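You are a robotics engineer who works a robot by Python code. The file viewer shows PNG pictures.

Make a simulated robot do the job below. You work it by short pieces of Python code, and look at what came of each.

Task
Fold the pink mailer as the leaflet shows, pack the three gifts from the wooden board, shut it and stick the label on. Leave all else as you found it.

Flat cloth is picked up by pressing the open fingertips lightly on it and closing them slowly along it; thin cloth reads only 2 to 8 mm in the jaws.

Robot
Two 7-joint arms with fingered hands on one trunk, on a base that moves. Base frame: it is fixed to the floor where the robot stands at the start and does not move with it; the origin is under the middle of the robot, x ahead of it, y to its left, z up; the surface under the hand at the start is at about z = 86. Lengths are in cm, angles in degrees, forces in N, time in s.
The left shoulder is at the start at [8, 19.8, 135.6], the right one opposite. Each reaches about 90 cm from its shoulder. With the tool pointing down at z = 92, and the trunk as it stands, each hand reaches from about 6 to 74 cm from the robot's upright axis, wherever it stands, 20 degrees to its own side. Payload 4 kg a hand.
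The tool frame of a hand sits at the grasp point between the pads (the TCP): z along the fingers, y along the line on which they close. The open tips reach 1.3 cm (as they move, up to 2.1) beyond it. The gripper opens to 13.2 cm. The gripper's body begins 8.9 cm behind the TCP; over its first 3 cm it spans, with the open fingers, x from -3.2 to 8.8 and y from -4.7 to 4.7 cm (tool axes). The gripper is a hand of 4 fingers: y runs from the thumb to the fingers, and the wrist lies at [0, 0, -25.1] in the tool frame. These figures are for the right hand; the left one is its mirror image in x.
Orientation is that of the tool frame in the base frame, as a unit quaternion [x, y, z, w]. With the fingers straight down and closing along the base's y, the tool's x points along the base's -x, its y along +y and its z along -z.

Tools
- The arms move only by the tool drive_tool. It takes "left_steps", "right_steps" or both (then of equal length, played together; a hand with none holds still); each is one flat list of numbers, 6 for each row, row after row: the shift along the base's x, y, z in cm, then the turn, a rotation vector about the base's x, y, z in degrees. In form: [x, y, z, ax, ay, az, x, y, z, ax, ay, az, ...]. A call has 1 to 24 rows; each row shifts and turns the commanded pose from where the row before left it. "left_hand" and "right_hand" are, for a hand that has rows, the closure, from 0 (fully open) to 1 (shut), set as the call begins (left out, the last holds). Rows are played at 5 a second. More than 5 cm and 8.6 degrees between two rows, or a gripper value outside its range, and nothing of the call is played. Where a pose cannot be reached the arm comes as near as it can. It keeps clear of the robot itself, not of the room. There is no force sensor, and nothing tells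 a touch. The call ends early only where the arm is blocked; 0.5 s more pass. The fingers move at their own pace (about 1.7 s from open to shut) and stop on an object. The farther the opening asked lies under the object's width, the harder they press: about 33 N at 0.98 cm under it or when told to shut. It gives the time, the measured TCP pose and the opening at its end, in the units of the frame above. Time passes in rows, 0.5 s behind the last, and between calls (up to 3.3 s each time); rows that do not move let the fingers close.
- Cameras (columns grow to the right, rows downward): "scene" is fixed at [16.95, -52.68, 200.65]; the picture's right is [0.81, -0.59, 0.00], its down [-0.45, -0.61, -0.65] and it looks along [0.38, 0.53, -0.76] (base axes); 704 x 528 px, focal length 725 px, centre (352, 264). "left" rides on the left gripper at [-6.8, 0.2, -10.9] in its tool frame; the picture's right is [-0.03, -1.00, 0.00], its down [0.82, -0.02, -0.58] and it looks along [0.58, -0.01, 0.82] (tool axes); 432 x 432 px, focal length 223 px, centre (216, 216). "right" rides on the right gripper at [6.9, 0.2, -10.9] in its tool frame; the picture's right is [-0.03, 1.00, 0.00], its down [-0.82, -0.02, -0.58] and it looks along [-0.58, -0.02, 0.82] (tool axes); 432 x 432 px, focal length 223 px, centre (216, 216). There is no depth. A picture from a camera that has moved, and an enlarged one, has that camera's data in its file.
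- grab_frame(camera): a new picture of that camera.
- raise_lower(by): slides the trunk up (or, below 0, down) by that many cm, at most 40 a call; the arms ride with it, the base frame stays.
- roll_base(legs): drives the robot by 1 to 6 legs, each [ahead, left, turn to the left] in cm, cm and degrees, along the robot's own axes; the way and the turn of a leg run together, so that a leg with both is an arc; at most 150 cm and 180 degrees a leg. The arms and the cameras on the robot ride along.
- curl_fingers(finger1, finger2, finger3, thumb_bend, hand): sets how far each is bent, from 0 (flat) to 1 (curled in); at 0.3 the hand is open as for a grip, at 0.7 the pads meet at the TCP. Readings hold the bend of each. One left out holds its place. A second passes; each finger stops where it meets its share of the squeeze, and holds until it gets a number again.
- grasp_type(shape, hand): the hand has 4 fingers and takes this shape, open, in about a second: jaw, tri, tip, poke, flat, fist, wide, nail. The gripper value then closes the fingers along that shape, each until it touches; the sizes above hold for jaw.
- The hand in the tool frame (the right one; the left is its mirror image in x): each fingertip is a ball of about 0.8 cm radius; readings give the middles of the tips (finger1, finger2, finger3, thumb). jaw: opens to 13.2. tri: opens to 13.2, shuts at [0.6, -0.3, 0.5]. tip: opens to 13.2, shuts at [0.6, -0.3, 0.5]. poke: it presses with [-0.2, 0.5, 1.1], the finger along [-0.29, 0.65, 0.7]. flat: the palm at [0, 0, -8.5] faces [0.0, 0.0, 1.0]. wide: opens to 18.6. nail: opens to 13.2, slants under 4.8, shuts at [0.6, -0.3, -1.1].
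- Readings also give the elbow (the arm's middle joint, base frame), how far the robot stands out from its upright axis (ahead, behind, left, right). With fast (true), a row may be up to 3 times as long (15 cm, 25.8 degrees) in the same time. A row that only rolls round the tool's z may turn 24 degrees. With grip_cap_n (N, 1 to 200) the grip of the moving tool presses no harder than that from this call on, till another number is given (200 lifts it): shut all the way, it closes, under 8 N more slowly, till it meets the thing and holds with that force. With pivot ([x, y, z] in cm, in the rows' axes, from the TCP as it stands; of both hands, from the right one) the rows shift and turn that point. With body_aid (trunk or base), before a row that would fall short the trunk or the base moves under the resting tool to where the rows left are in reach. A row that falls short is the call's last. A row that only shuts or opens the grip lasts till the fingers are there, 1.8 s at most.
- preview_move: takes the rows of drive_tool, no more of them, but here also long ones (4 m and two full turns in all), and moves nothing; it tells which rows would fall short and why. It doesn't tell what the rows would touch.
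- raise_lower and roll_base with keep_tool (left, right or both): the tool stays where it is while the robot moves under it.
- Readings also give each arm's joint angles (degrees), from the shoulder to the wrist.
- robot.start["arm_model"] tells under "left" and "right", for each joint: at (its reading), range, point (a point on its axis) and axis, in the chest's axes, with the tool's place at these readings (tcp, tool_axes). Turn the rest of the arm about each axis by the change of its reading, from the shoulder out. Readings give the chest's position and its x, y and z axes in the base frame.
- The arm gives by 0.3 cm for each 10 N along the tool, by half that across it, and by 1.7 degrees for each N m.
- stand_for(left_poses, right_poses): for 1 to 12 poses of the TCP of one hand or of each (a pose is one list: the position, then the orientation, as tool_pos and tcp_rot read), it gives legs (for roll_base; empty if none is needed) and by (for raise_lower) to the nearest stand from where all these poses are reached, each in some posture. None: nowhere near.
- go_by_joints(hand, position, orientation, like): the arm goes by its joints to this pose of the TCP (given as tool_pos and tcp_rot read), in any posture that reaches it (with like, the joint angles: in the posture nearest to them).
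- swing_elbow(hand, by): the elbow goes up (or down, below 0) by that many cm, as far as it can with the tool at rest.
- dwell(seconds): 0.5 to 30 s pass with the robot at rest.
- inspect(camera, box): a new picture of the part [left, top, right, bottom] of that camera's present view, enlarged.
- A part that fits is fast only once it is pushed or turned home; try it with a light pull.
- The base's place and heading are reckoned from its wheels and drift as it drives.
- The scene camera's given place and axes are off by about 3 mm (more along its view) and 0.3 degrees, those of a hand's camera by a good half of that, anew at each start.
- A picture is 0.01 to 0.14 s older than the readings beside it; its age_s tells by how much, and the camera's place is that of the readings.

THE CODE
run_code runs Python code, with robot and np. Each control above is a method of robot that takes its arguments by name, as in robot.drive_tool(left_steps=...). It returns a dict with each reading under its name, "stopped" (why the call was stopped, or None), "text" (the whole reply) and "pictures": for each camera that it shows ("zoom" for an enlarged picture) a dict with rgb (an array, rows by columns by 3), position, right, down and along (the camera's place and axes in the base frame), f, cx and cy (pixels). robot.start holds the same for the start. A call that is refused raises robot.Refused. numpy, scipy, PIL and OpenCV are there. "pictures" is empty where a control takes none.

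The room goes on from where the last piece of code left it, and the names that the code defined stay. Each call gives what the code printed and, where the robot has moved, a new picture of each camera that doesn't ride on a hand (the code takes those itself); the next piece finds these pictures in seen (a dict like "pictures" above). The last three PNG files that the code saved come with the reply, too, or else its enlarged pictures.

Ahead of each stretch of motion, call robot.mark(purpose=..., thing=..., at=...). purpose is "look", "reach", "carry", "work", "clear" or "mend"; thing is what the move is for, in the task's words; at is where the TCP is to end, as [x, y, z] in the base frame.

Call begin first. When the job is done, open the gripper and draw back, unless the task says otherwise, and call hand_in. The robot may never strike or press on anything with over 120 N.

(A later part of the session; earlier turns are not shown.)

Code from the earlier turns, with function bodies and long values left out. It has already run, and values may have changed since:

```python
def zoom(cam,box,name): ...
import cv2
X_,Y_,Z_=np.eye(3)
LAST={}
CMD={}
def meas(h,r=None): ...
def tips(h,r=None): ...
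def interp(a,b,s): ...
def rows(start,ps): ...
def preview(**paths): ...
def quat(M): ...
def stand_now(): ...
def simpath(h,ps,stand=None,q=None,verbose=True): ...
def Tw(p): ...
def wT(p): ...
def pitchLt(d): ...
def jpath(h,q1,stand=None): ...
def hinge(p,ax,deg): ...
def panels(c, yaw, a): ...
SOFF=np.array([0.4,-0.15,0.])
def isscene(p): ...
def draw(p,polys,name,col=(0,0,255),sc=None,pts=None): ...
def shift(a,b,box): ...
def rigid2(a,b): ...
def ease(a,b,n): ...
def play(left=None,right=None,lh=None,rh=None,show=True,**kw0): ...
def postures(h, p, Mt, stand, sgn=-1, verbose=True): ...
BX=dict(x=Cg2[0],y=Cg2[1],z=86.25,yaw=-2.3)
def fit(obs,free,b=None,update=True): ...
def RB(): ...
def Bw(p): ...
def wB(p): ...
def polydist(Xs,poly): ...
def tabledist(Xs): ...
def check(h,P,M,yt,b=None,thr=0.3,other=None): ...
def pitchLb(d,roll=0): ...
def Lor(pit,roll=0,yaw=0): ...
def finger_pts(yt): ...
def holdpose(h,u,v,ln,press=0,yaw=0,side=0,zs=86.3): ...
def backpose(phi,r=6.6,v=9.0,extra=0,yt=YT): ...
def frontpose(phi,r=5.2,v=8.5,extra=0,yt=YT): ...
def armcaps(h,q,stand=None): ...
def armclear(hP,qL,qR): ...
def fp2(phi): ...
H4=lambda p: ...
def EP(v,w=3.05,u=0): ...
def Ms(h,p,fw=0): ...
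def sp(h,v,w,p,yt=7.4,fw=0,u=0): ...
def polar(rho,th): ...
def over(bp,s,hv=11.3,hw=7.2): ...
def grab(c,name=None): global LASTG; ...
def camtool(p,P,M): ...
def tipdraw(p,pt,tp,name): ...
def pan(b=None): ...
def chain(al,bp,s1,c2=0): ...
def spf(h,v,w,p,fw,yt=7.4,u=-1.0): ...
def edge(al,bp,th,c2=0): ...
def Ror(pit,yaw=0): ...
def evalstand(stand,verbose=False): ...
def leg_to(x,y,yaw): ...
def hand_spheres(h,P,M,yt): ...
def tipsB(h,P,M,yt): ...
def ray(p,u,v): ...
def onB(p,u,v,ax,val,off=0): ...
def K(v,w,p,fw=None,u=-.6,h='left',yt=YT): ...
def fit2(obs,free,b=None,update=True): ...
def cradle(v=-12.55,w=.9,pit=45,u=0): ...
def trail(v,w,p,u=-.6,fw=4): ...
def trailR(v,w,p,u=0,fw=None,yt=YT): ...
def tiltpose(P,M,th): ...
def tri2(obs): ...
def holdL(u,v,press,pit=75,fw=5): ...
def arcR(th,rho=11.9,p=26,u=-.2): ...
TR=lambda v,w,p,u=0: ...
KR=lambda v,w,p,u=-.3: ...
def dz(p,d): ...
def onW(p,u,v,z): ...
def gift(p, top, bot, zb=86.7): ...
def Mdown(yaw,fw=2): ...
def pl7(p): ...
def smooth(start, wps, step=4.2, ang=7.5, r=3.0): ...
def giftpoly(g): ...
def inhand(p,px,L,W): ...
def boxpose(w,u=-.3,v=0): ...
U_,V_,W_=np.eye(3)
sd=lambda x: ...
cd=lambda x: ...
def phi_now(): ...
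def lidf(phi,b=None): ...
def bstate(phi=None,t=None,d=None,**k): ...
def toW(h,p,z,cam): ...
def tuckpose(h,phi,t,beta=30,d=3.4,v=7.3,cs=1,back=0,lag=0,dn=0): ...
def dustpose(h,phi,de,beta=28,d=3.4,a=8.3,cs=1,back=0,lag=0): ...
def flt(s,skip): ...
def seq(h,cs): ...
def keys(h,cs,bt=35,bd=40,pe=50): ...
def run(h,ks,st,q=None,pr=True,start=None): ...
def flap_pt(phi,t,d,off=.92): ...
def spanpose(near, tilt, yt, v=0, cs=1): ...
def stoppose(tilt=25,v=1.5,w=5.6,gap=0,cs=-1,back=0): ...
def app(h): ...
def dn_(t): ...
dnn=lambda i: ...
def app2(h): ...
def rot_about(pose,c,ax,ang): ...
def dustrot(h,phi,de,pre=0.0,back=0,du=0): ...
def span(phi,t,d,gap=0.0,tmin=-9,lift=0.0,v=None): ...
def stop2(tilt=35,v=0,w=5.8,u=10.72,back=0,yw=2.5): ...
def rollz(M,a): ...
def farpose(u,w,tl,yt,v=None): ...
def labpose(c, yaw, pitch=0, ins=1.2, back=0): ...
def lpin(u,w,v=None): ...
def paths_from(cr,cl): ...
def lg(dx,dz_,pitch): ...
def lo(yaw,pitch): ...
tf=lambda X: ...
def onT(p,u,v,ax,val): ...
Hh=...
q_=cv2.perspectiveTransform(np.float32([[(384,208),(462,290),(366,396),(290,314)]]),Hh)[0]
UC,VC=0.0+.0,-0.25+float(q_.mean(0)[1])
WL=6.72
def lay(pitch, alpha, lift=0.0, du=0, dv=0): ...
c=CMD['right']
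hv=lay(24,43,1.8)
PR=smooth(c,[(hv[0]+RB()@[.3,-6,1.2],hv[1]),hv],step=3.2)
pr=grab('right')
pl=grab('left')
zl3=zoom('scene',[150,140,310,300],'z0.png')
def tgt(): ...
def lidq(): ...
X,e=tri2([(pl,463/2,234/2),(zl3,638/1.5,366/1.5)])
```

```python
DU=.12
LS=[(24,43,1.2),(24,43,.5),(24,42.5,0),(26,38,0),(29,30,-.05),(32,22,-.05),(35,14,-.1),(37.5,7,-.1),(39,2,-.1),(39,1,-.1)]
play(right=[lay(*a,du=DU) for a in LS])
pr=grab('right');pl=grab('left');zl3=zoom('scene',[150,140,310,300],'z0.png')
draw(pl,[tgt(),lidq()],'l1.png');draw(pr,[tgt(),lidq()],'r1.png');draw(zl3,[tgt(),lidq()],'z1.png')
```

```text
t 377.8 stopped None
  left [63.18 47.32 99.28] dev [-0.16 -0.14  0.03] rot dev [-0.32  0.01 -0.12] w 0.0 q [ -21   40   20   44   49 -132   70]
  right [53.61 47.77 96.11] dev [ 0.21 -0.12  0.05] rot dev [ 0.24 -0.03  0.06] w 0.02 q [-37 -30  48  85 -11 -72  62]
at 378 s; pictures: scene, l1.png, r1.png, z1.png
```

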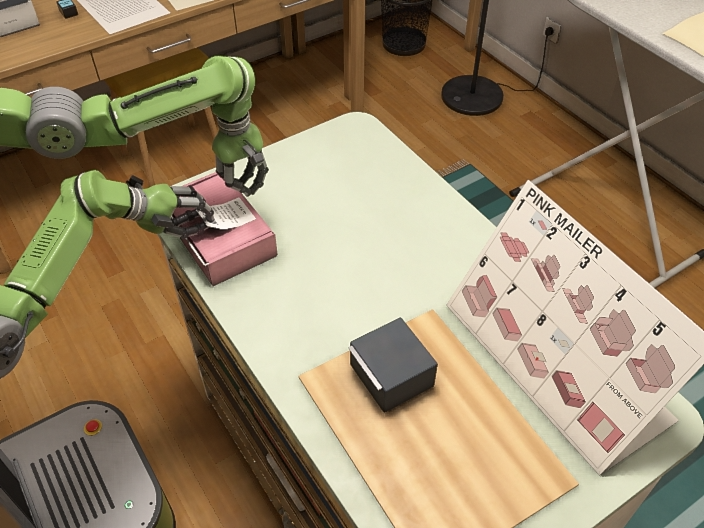

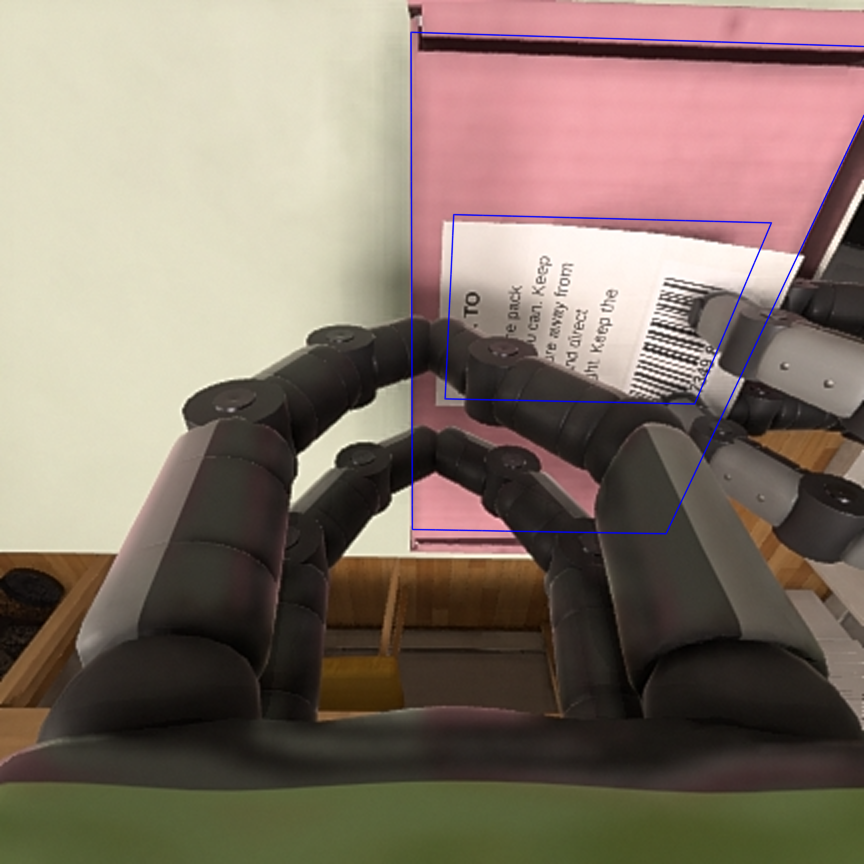

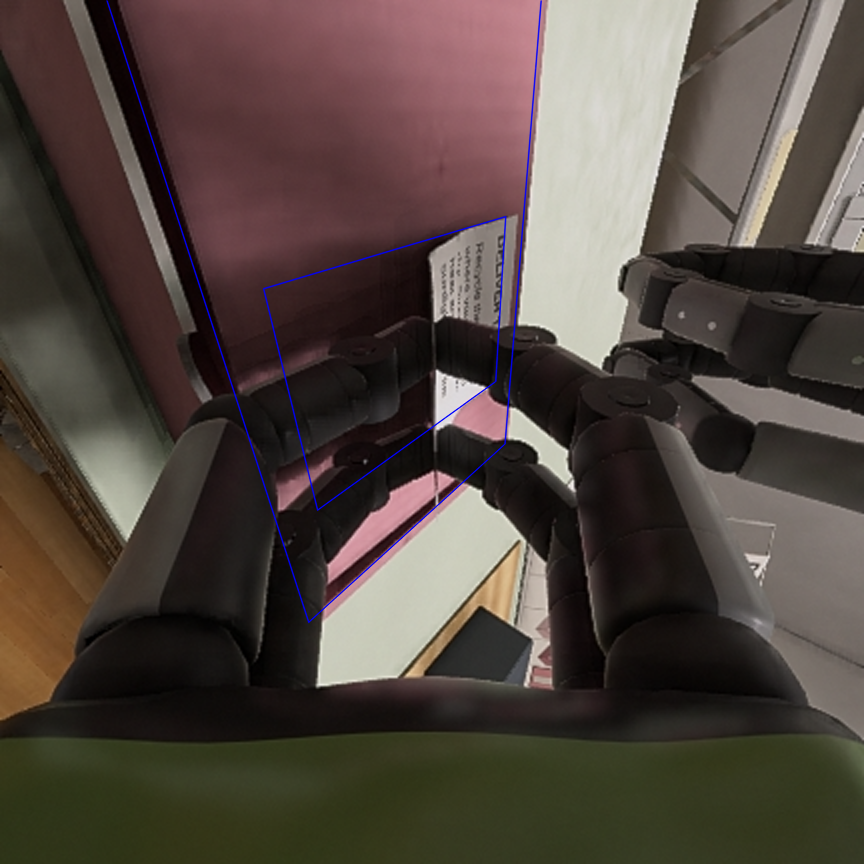

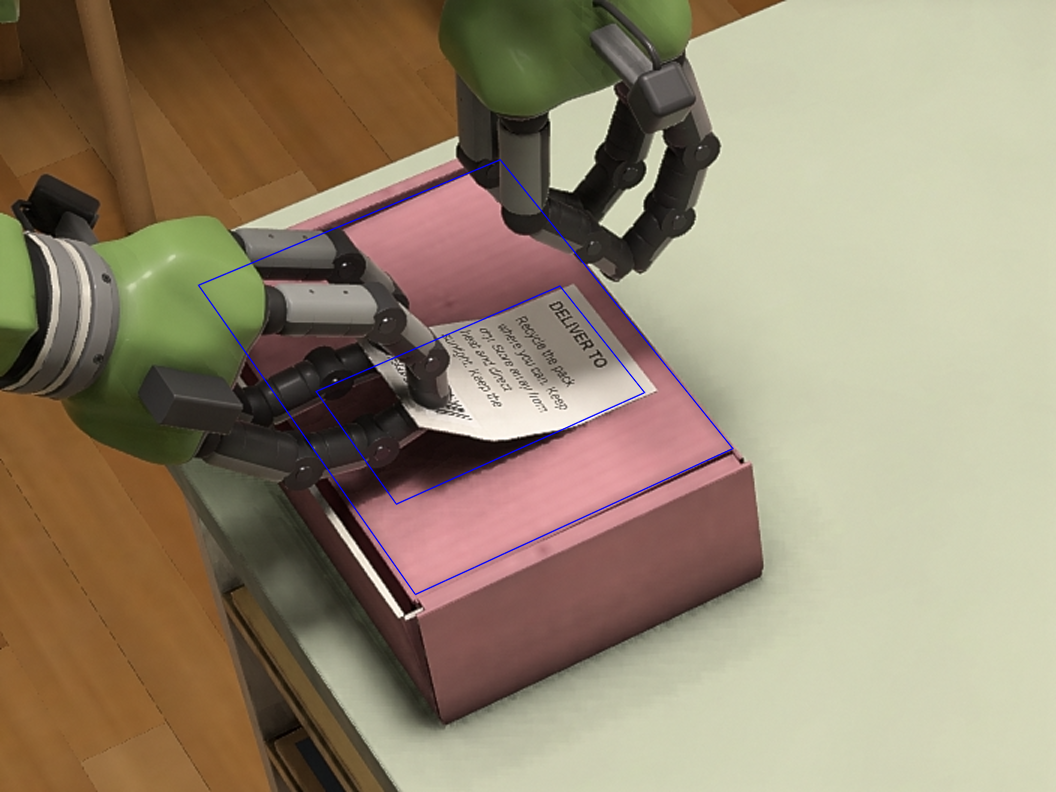

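```python
print('far edge',np.round(onB(pl,443/2,222/2,2,WL),2),np.round(onB(pl,436/2,405/2,2,WL),2),'scene',np.round(wB(onW(zl3,656/1.5,389/1.5,86.25+WL)),2),np.round(wB(onW(zl3,571/1.5,284/1.5,86.25+WL)),2))
VLf=VC+.35
def lpin2(u,w,tl=8):
    z=np.array([-sd(tl),0,-cd(tl)]);return toW('left',np.array([u,VLf,w])-.45*z,z,-V_)
c=CMD['right'];R2=(c[0]+RB()@[-.38,0,0],c[1]);L2=lpin2(4.4,8.4)
print(check('left',*lpin2(4.4,7.3),.6,thr=1,other=('right',*R2,.6)))
PLs=ease(CMD['left'],L2,4);PRs=ease(c,R2,3)+[R2]
print(robot.preview_move(left_steps=rows(CMD['left'],PLs+[lpin2(4.4,7.2)]),right_steps=rows(c,PRs+[R2]))['text'])
robot.mark(purpose='reach',thing='far end of the label, to tack it',at=[float(x) for x in lpin2(4.4,7.2)[0]])
play(left=PLs,right=PRs)
pr=grab('right');pl=grab('left');zl3=zoom('scene',[150,140,310,300],'z0.png')
draw(pl,[tgt(),lidq()],'l1.png');draw(pr,[tgt(),lidq()],'r1.png');draw(zl3,[tgt(),lidq()],'z1.png')
```

```text
far edge [ 6.07 -5.68  6.72] [6.1  2.01 6.72] scene [ 6.2  -6.    6.72] [6.15 1.53 6.72]
fo+_shaft/b 0.8, fc+_shaft/b 0.8, fo+_shaft/lid 0.0, fo+_tip/lid -0.4, fo-_shaft/lid 0.4, fo-_tip/lid -0.2, fc+_shaft/lid 0.0, fc+_tip/lid -0.4, fc-_shaft/lid 0.4, fc-_tip/lid -0.2
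every row is in reach
left fingertips at the last pose, as now bent (base frame): [[61.8, 45.9, 93.4], [61.7, 49.5, 93.4], [60.9, 49.5, 93.5], [60.9, 45.8, 93.6]]
right fingertips at the last pose, as now bent (base frame): [[53.8, 49.5, 96.4], [53.7, 45.9, 96.4], [53.1, 46.0, 95.6], [53.2, 49.6, 95.8]]
t 379.1 stopped None
  left [61.19 47.65 95.11] dev [-0.12 -0.03  0.01] rot dev [-0.03 -0.21 -0.04] w 0.0 q [ -20   45   14   36   49 -129   67]
  right [53.08 47.81 96.1 ] dev [ 0.06 -0.1   0.04] rot dev [ 0.39 -0.04  0.13] w 0.02 q [-37 -31  48  86 -12 -73  62]
at 379 s; pictures: scene, l1.png, r1.png, z1.png
```

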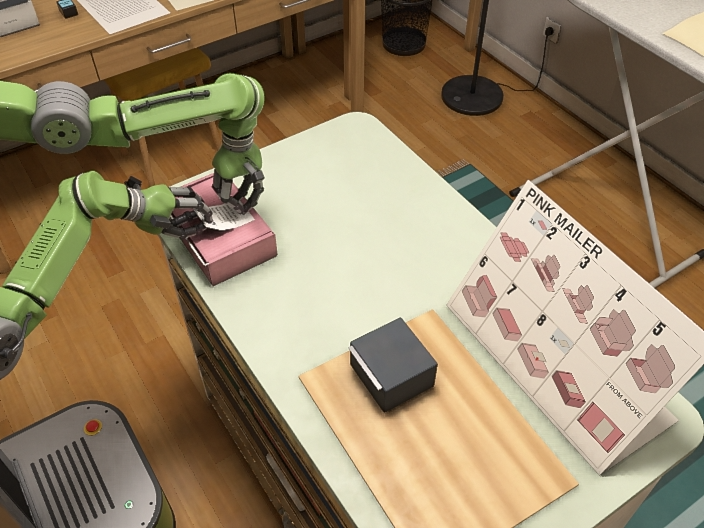

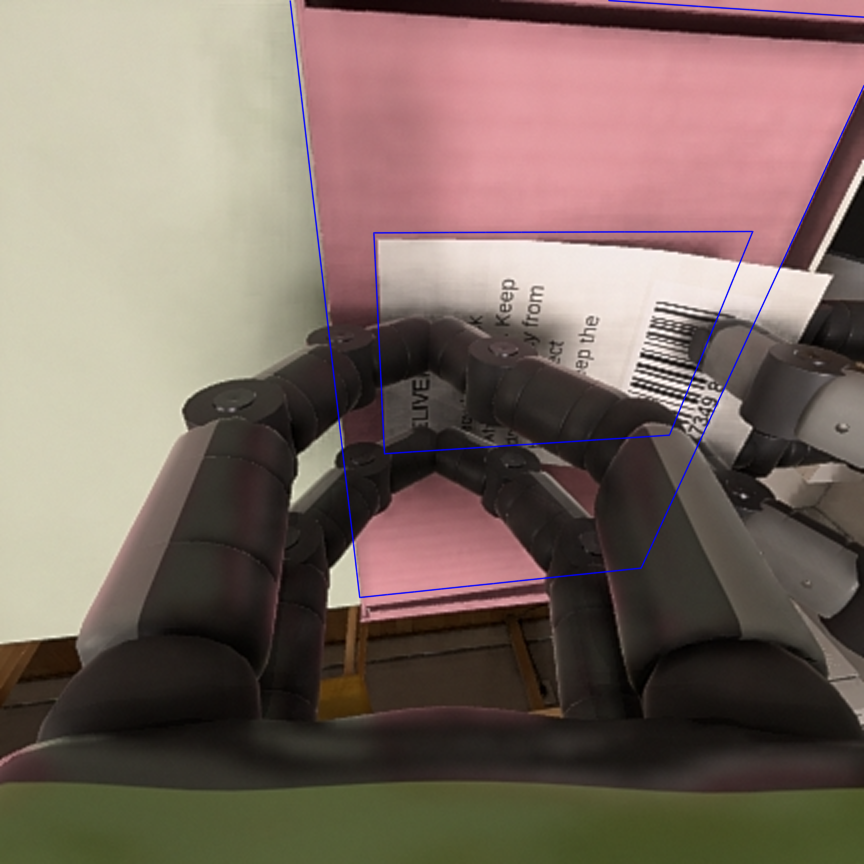

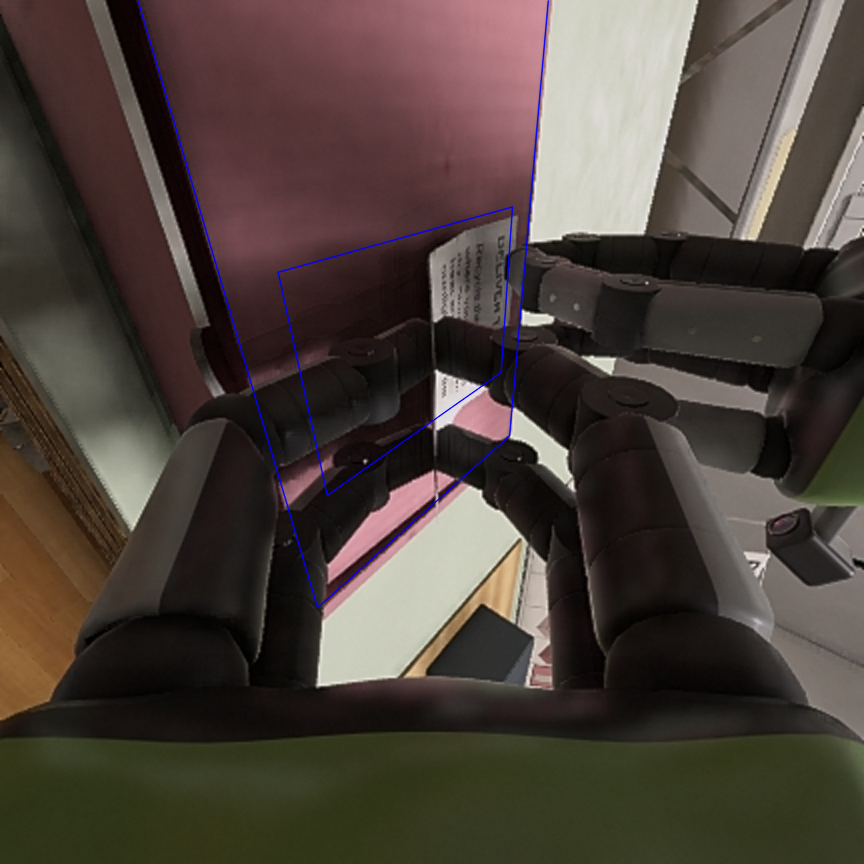

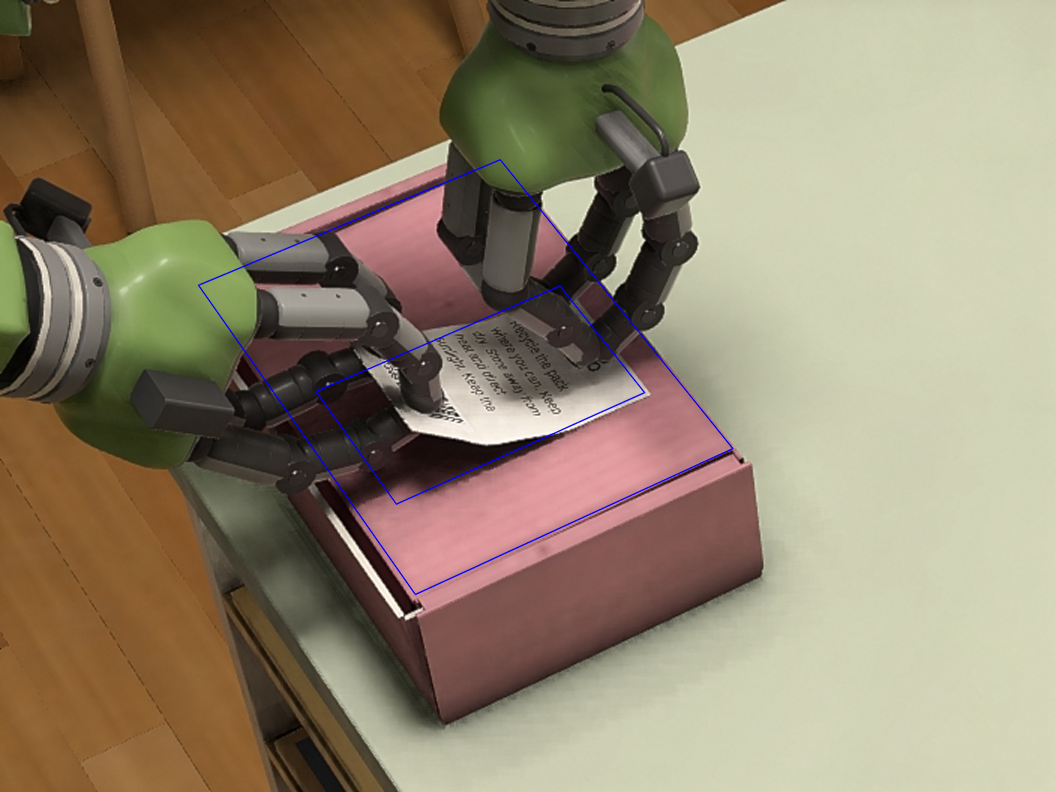

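```python
robot.mark(purpose='work',thing='label, press the far end on',at=[float(x) for x in lpin2(4.4,7.1)[0]])
play(left=[lpin2(4.4,7.8),lpin2(4.4,7.35),lpin2(4.4,7.1),lpin2(4.4,7.1)])
c=CMD['right'];zz=c[1][:,2]
R3=(c[0]-4.2*zz+[0,0,.2],c[1])
robot.mark(purpose='clear',thing='label',at=[float(x) for x in R3[0]])
play(right=[c,c]+ease(c,R3,4),rh=.88)
pr=grab('right');pl=grab('left');zl3=zoom('scene',[150,140,310,300],'z0.png')
draw(pl,[tgt(),lidq()],'l1.png');draw(pr,[tgt(),lidq()],'r1.png');draw(zl3,[tgt(),lidq()],'z1.png')
```

```text
t 379.9 stopped None
  left [61.4  47.73 94.4 ] dev [0.09 0.05 0.6 ] rot dev [-0.13 -0.46 -0.2 ] w 0.0 q [ -20   47   12   35   47 -125   65]
  right [53.04 47.83 96.1 ] dev [ 0.02 -0.08  0.04] rot dev [ 0.31 -0.11  0.09] w 0.02 q [-37 -30  48  85 -12 -73  62]
t 382.6 stopped None
  left [61.44 47.71 94.37] dev [0.13 0.03 0.57] rot dev [-0.21 -0.53 -0.2 ] w 0.0 q [ -20   47   12   35   47 -125   65]
  right [49.74 47.87 99.19] dev [-0.02 -0.19  0.29] rot dev [ 0.39 -0.04  0.13] w 1.42 q [-41 -37  51  93 -11 -80  65]
at 383 s; pictures: scene, l1.png, r1.png, z1.png
```

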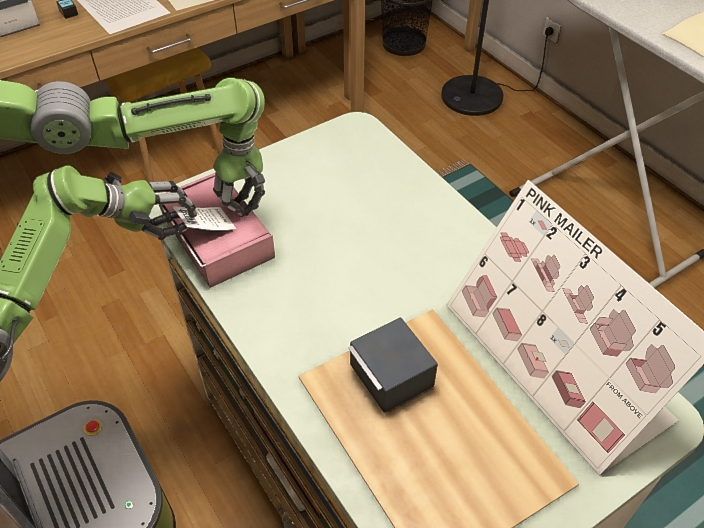

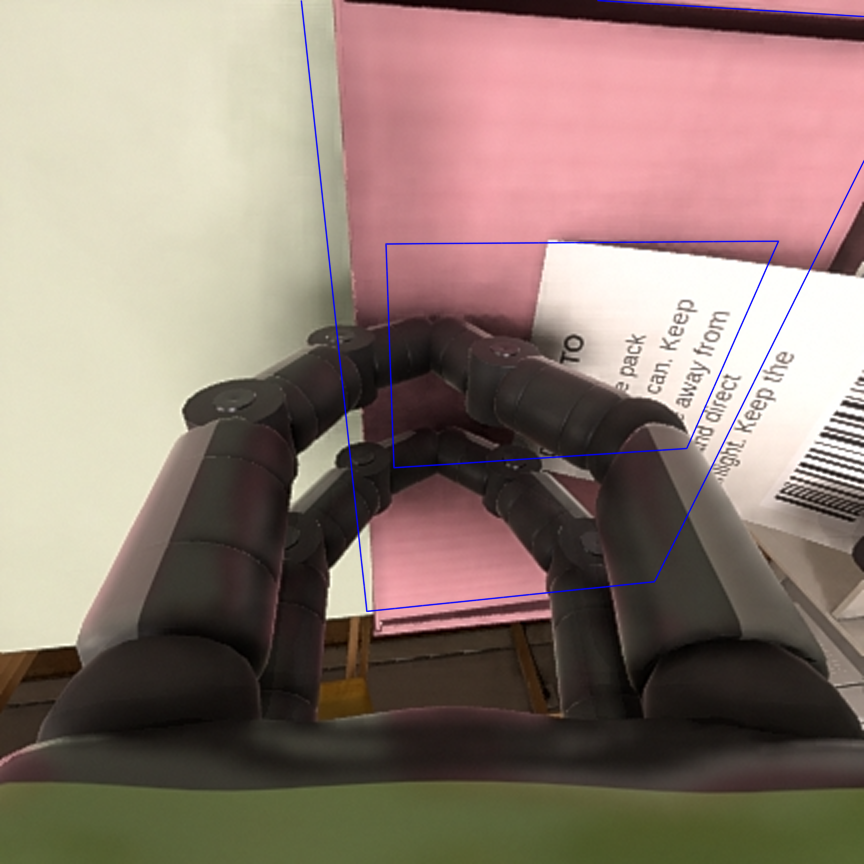

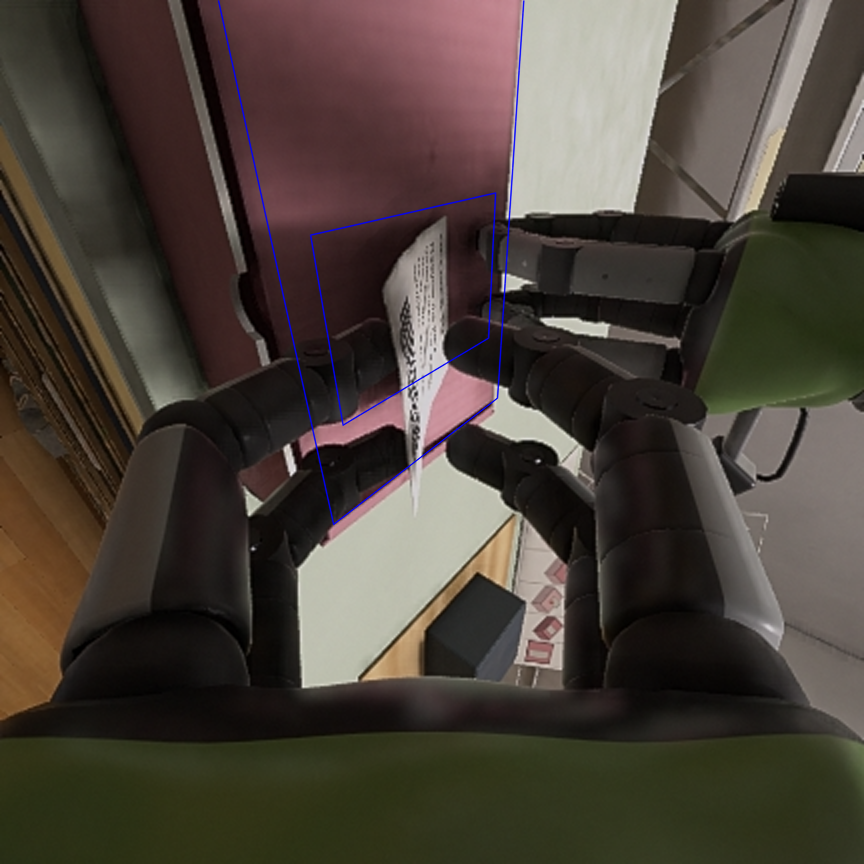

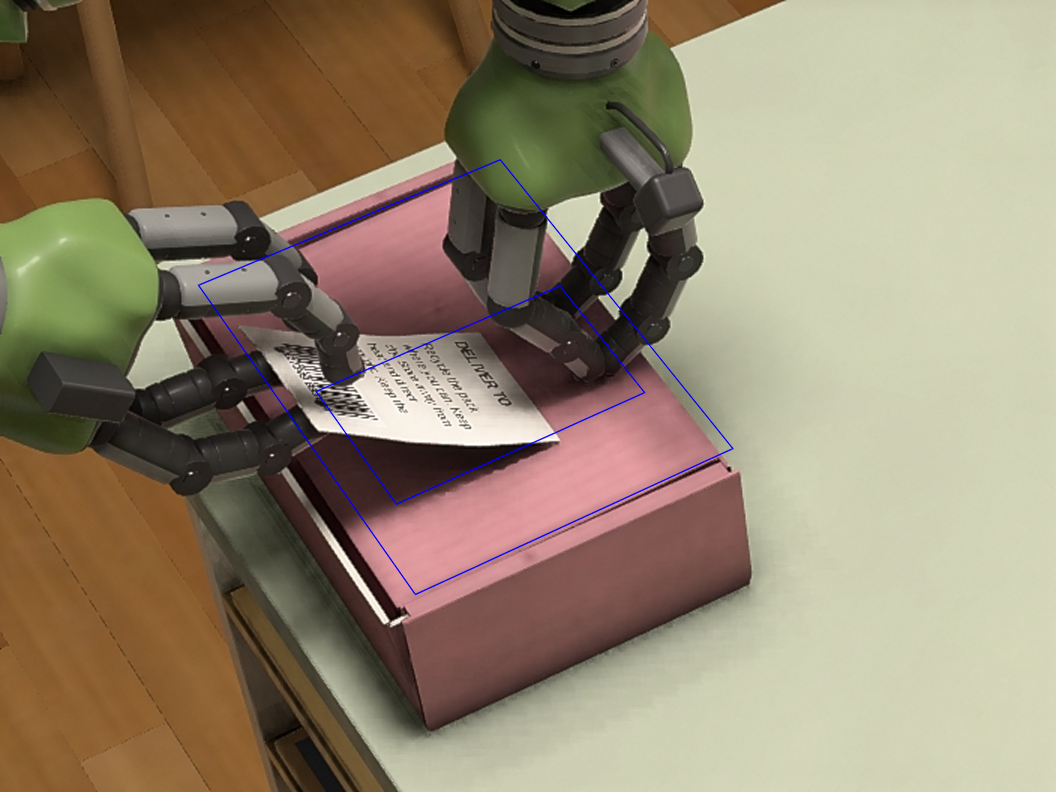

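```python
P,M=meas('right')
for n,a,b_ in [('farL',(446,216),(478,333)),('nearL',(384,285),(240,327)),('nearR',(416,515),(314,430))]:
    X,e=tri2([(pr,a[0]/2,a[1]/2),(zl3,b_[0]/1.5,b_[1]/1.5)]);print(n,np.round(wB(X),2),e,'tool',np.round((X-P)@M,2))
for n,(u,v) in dict(nearR=(314,430),k1=(392,441),k2=(470,447),farR=(558,440)).items():
    o,d=ray(zl3,u/1.5,v/1.5);o=wB(o+SOFF);d=RB().T@d;print(n,np.round(o+d*(-6.0-o[1])/d[1],2))
print(LAST['right_fingertips'],LAST['right_bend'],np.round([wB(x) for x in tips('right')],2),np.round([wB(x) for x in tips('left')],2))
z1=zoom('right',[150,95,290,275],'z0.png');z2=zoom('scene',[165,180,260,250],'z1.png');z3=zoom('left',[150,120,330,270],'z2.png')
```

```text
farL [1.57 1.18 6.7 ] [0.09, 0.09] tool [ 3.23  0.59 10.69]
nearL [-8.06  1.47 12.15] [0.15, 0.15] tool [ 3.58 -1.22 -0.22]
nearR [-8.08 -5.88 12.65] [0.2, 0.2] tool [-3.76 -0.82 -0.6 ]
nearR [-8.26 -6.   12.63]
k1 [-5.31 -6.   10.28]
k2 [-2.2  -6.    8.11]
farR [ 1.56 -6.    6.33]
[[1.76, 1.19, 0.37], [-1.81, 1.17, 0.43], [-1.77, -1.35, 0.44], [1.71, -1.36, 0.5]] [0.68, 0.68, 0.67, 0.65] [[-6.07 -0.36 13.64]
 [-6.03 -3.93 13.57]
 [-7.61 -3.88 11.6 ]
 [-7.58 -0.4  11.58]] [[ 5.27 -3.47  7.69]
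 [ 4.89  0.05  7.61]
 [ 4.14  0.08  7.64]
 [ 4.34 -3.65  7.79]]
at 383 s; pictures: z0.png, z1.png, z2.png
```

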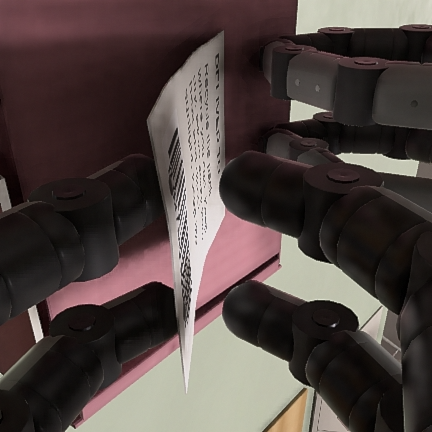

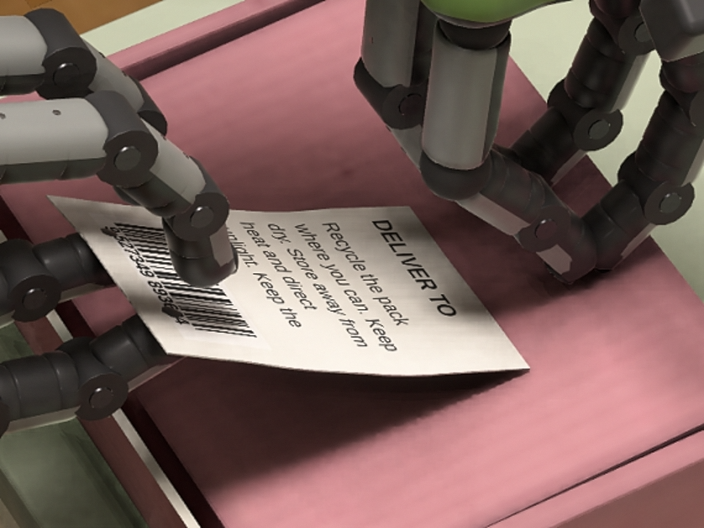

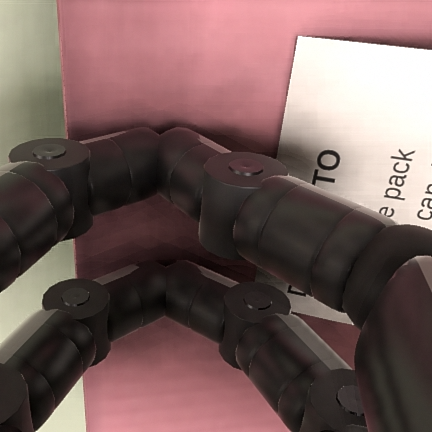

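```python
old=np.array([wB(onW(zl3,u/1.5,v/1.5,86.25+z_)) for u,v,z_ in [(762,572,0),(444,722,0),(752,464,7),(407,616,6.7)]])
new=np.array([wB(onW(zl3,u/1.5,v/1.5,86.25+z_)) for u,v,z_ in [(750,583,0),(429,730,0),(740,473,7),(391,624,6.7)]])
print(np.round(new-old,2))
print('lid left cam',[np.round(onB(pl,u/2,v/2,2,WL),2)[:2].tolist() for u,v in [(344,3),(860,40),(354,290),(377,618)]])
for n,(u,v) in dict(nearL=(147,120),k1=(163,88),k2=(193,52),far=(223,28)).items():
    o,d=ray(z1,u,v);o=(o-P)@M;d=d@M;print(n,np.round(o+d*(3.55-o[0])/d[0],2))
```

```text
[[-0.73 -0.26 -0.  ]
 [-0.7  -0.04  0.  ]
 [-0.66 -0.17  0.  ]
 [-0.71 -0.03  0.  ]]
lid left cam [[6.37, -10.49], [-5.51, -10.35], [6.62, -4.74], [6.76, 10.87]]
nearL [ 3.55 -1.12 -0.3 ]
k1 [ 3.55 -0.96  2.02]
k2 [ 3.55 -0.33  5.86]
far [3.55 0.64 9.65]
at 383 s; pictures: none, as the robot has not moved
```

```python
d_=RB()@[-.68,-.1,0];BX['x']+=d_[0];BX['y']+=d_[1];BX['yaw']-=.5
def lpad(u,w,v=None,yw=45,tl=6):
    # pressing pads (mean) at u,v,w; other fingers lie toward the back-left
    j=np.array([cd(yw),sd(yw),0]);cam=np.array([sd(yw),-cd(yw),0])
    z=-W_*cd(tl)-j*sd(tl);jj=j*cd(tl)-W_*sd(tl)
    return toW('left',np.array([u,VLf if v is None else v,w])+7.4*jj-.5*z,z,cam)
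def rrest(tu,tw,pitch=42,dv=0):
    M=lo(0,pitch);return Bw(np.array([tu,VC+.1+dv,tw])-M@np.array([0,-1.35,.47])),RB()@M
RL=rrest(-5.1,WL+2.5)
print('right',check('right',*RL,1.3,thr=1.3))
for w_ in (10,7.2): print('left',check('left',*lpad(3.7,w_),7.4,thr=1.3,other=('right',*RL,1.3)))
cl=CMD['left'];c=CMD['right'];HV=lpad(3.9,10.2)
PL=smooth(cl,[dz(cl,3.2),(Bw([6.6,1.2,12.3]),interp(cl,HV,.6)[1]),HV],r=1.5)
n=len(PL);print(n)
for i,(P_,M_) in enumerate(PL): print(i,np.round(wB(P_),1),check('left',P_,M_,min(7.4,.6+.78*max(0,i-.0)),thr=1.0,other=('right',*c,1.3)))
print(robot.preview_move(left_steps=rows(cl,PL+[lpad(3.7,7.1)]),right_steps=rows(c,[c]*(n-4)+ease(c,RL,4)+[RL]))['text'])
```

```text
right 
left 
left fo-_shaft/lid 0.4, fo-_tip/lid -0.3, fc-_shaft/lid 0.4, fc-_tip/lid -0.4
8
0 [ 5.2 -1.6  9.4] 
1 [ 5.5 -0.9 11. ] 
2 [ 5.9 -0.2 11.6] 
3 [ 6.4  0.6 11.9] 
4 [ 7.   1.5 11.8] 
5 [ 7.9  2.4 11.1] 
6 [ 8.7  3.1 10.3] 
7 [9.1 3.5 9.9] 
every row is in reach
left fingertips at the last pose, as now bent (base frame): [[67.0, 51.7, 92.7], [64.4, 54.2, 92.6], [63.7, 53.6, 92.7], [66.4, 51.0, 92.8]]
right fingertips at the last pose, as now bent (base frame): [[52.8, 49.4, 97.5], [52.7, 45.8, 97.5], [51.1, 45.9, 95.6], [51.2, 49.5, 95.5]]
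at 383 s; pictures: scene
```

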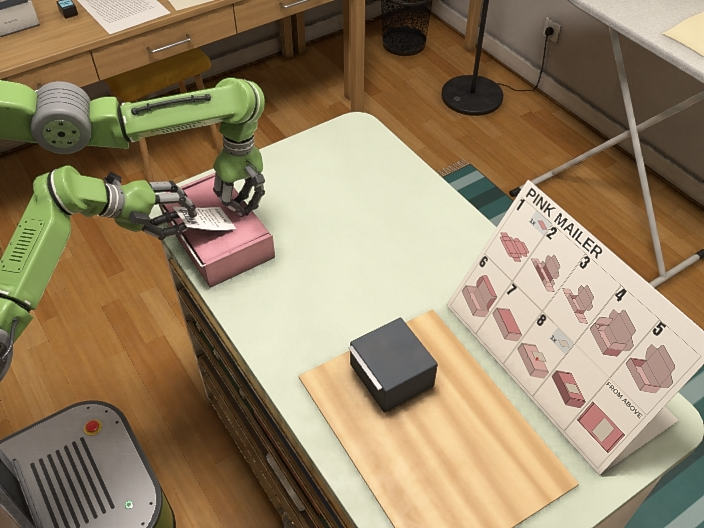

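```python
robot.mark(purpose='mend',thing='label, back onto its spot',at=[float(x) for x in RL[0]])
play(left=PL+[HV]*2,right=[c]*3+ease(c,RL,7),lh=0)
pr=grab('right');pl=grab('left');zl3=zoom('scene',[150,140,310,300],'z0.png')
draw(pl,[tgt(),lidq()],'l1.png');draw(pr,[tgt(),lidq()],'r1.png');draw(zl3,[tgt(),lidq()],'z1.png')
print(np.round([wB(x) for x in tips('right')],2),np.round([wB(x) for x in tips('left')],2))
```

```text
t 385.1 stopped None
  left [65.63 52.72 96.29] dev [0.06 0.17 0.12] rot dev [ 0.13 -0.22  0.04] w 13.17 q [ -13   45   18   32   47 -122  101]
  right [51.78 47.72 96.94] dev [ 0.18 -0.09  0.15] rot dev [ 0.12 -0.02  0.26] w 1.23 q [-38 -34  53  86  -7 -79  63]
[[-3.18 -0.27 11.29]
 [-3.09 -3.95 11.27]
 [-4.93 -3.88  9.39]
 [-4.91 -0.4   9.35]] [[15.52  7.42  8.84]
 [13.09 10.1   8.86]
 [ 2.68 -0.34 10.2 ]
 [ 5.29 -2.92 10.27]]
at 385 s; pictures: scene, l1.png, r1.png, z1.png
```

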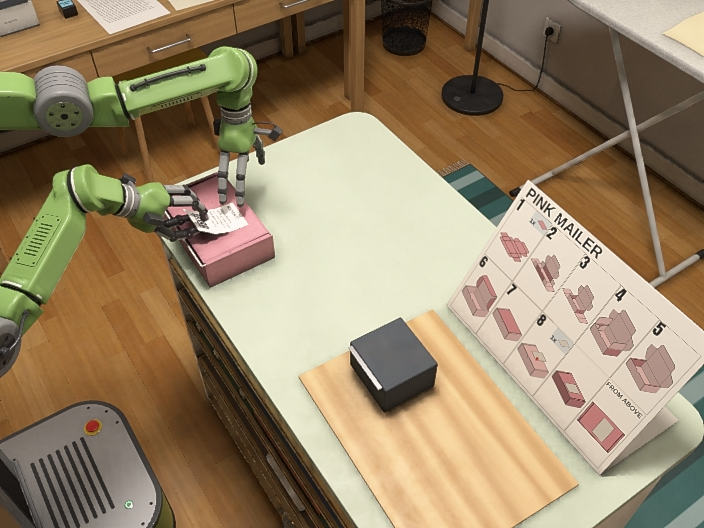

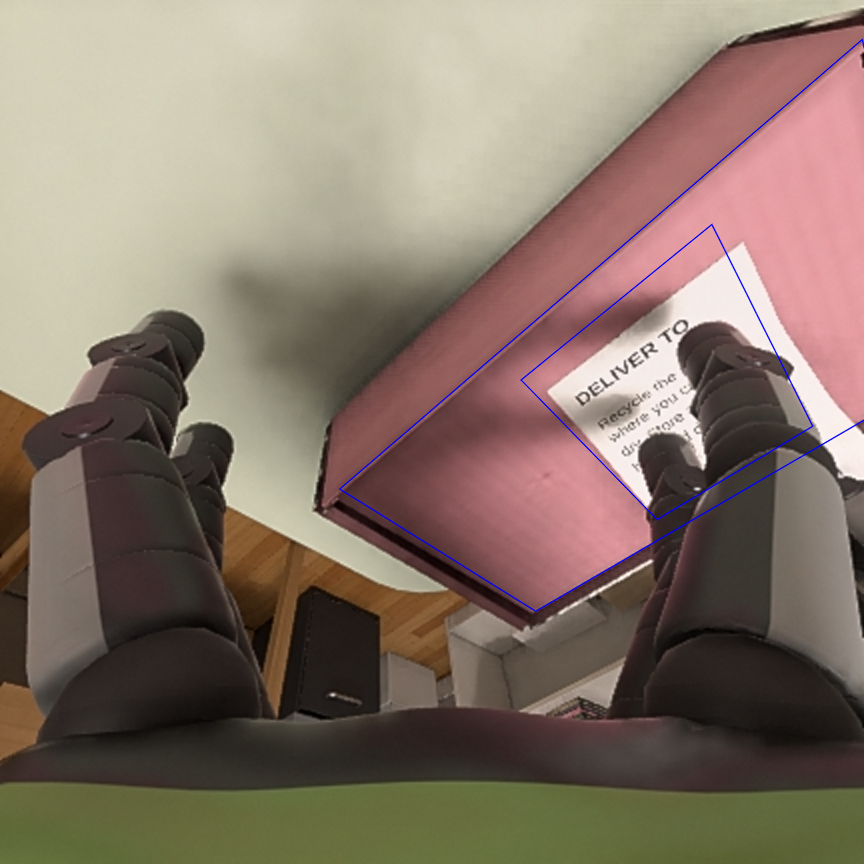

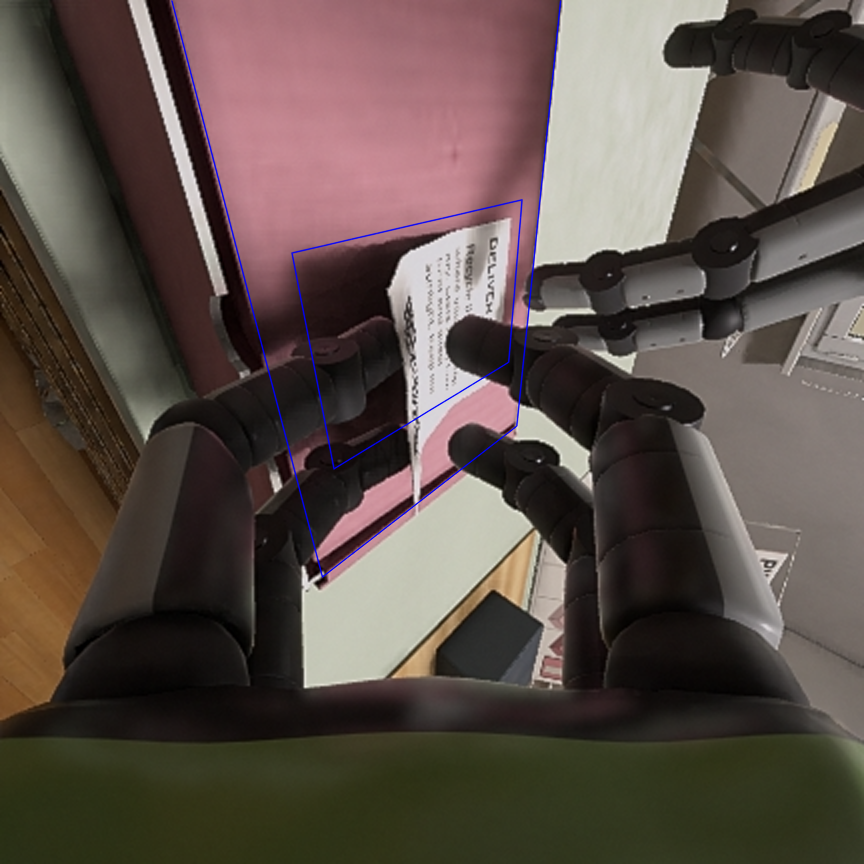

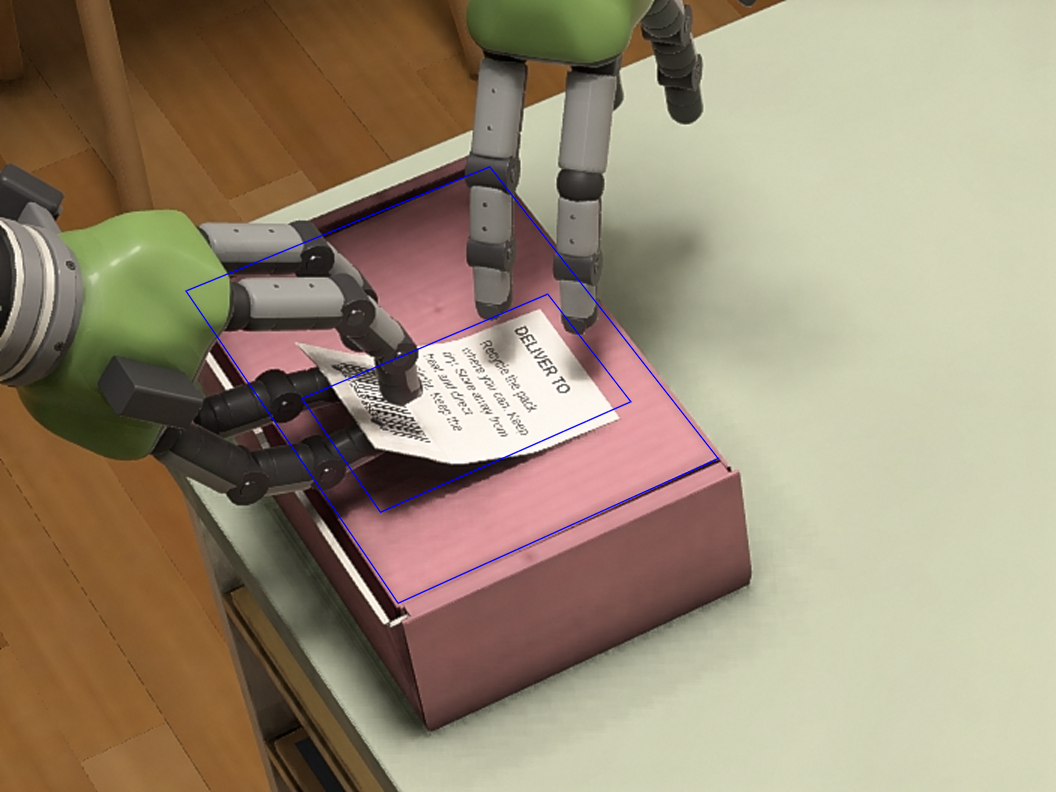

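```python
print('left cam label',[np.round(onB(pl,u/2,v/2,2,WL),2)[:2].tolist() for u,v in [(744,241),(547,391),(640,492)]],'lid back',[np.round(onB(pl,u/2,v/2,2,WL),2)[:2].tolist() for u,v in [(338,494),(600,268),(858,46)]],'lid left',np.round(onB(pl,440/2,553/2,2,WL),2))
print('scene label',[np.round(wB(onW(zl3,u/1.5,v/1.5,86.25+WL)),2)[:2].tolist() for u,v in [(619,418),(541,308),(530,455)]],'lid',[np.round(wB(onW(zl3,u/1.5,v/1.5,86.25+WL)),2)[:2].tolist() for u,v in [(722,461),(402,605),(660,378),(487,170)]])
print('right cam',np.round(onB(pr,510/2,218/2,2,WL),2),np.round(onB(pr,440/2,233/2,2,WL),2),'lid back',np.round(onB(pr,548/2,140/2,2,WL),2))
```

```text
left cam label [[4.43, -6.51], [4.57, 1.27], [-3.26, 1.35]] lid back [[7.08, 10.52], [7.12, -2.63], [7.14, -10.63]] lid left [ 0.87 10.32  6.72]
scene label [[4.85, -6.49], [5.08, 1.07], [0.81, -6.37]] lid [[7.26, -10.95], [-7.11, -10.91], [7.37, -5.37], [7.0, 10.14]]
right cam [4.87 1.08 6.72] [0.39 1.21 6.72] lid back [7.35 3.74 6.72]
at 385 s; pictures: none, as the robot has not moved
```

```python
c=CMD['right'];R4=rot_about(c,Bw([0,-2.6,7]),Z_,1.0);R4=(R4[0]+RB()@[.95,.42,0],R4[1])
VLf=-2.3;L4=lpad(3.5,8.5)
print(check('left',*lpad(3.5,7.05),7.4,thr=1.0,other=('right',*R4,1.3)),'|',check('right',*R4,1.3,thr=1.3))
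play(right=ease(c,R4,4),left=ease(CMD['left'],L4,4))
pr=grab('right');pl=grab('left');zl3=zoom('scene',[150,140,310,300],'z0.png')
draw(pl,[tgt(),lidq()],'l1.png');draw(pr,[tgt(),lidq()],'r1.png');draw(zl3,[tgt(),lidq()],'z1.png')
print(np.round([wB(x) for x in tips('left')],2))
```

```text
fo-_shaft/lid 0.3, fo-_tip/lid -0.5, fc-_shaft/lid 0.2, fc-_tip/lid -0.5 | 
t 386.3 stopped None
  left [65.08 52.05 94.54] dev [-0.06  0.    0.07] rot dev [ 0.13 -0.22  0.04] w 13.17 q [ -14   44   17   33   46 -120  100]
  right [52.58 48.05 96.87] dev [ 0.02 -0.05  0.08] rot dev [0.29 0.3  0.31] w 1.23 q [-37 -32  53  85  -6 -78  60]
[[15.01  6.72  7.09]
 [12.57  9.4   7.11]
 [ 2.16 -1.04  8.45]
 [ 4.77 -3.62  8.52]]
at 386 s; pictures: scene, l1.png, r1.png, z1.png
```

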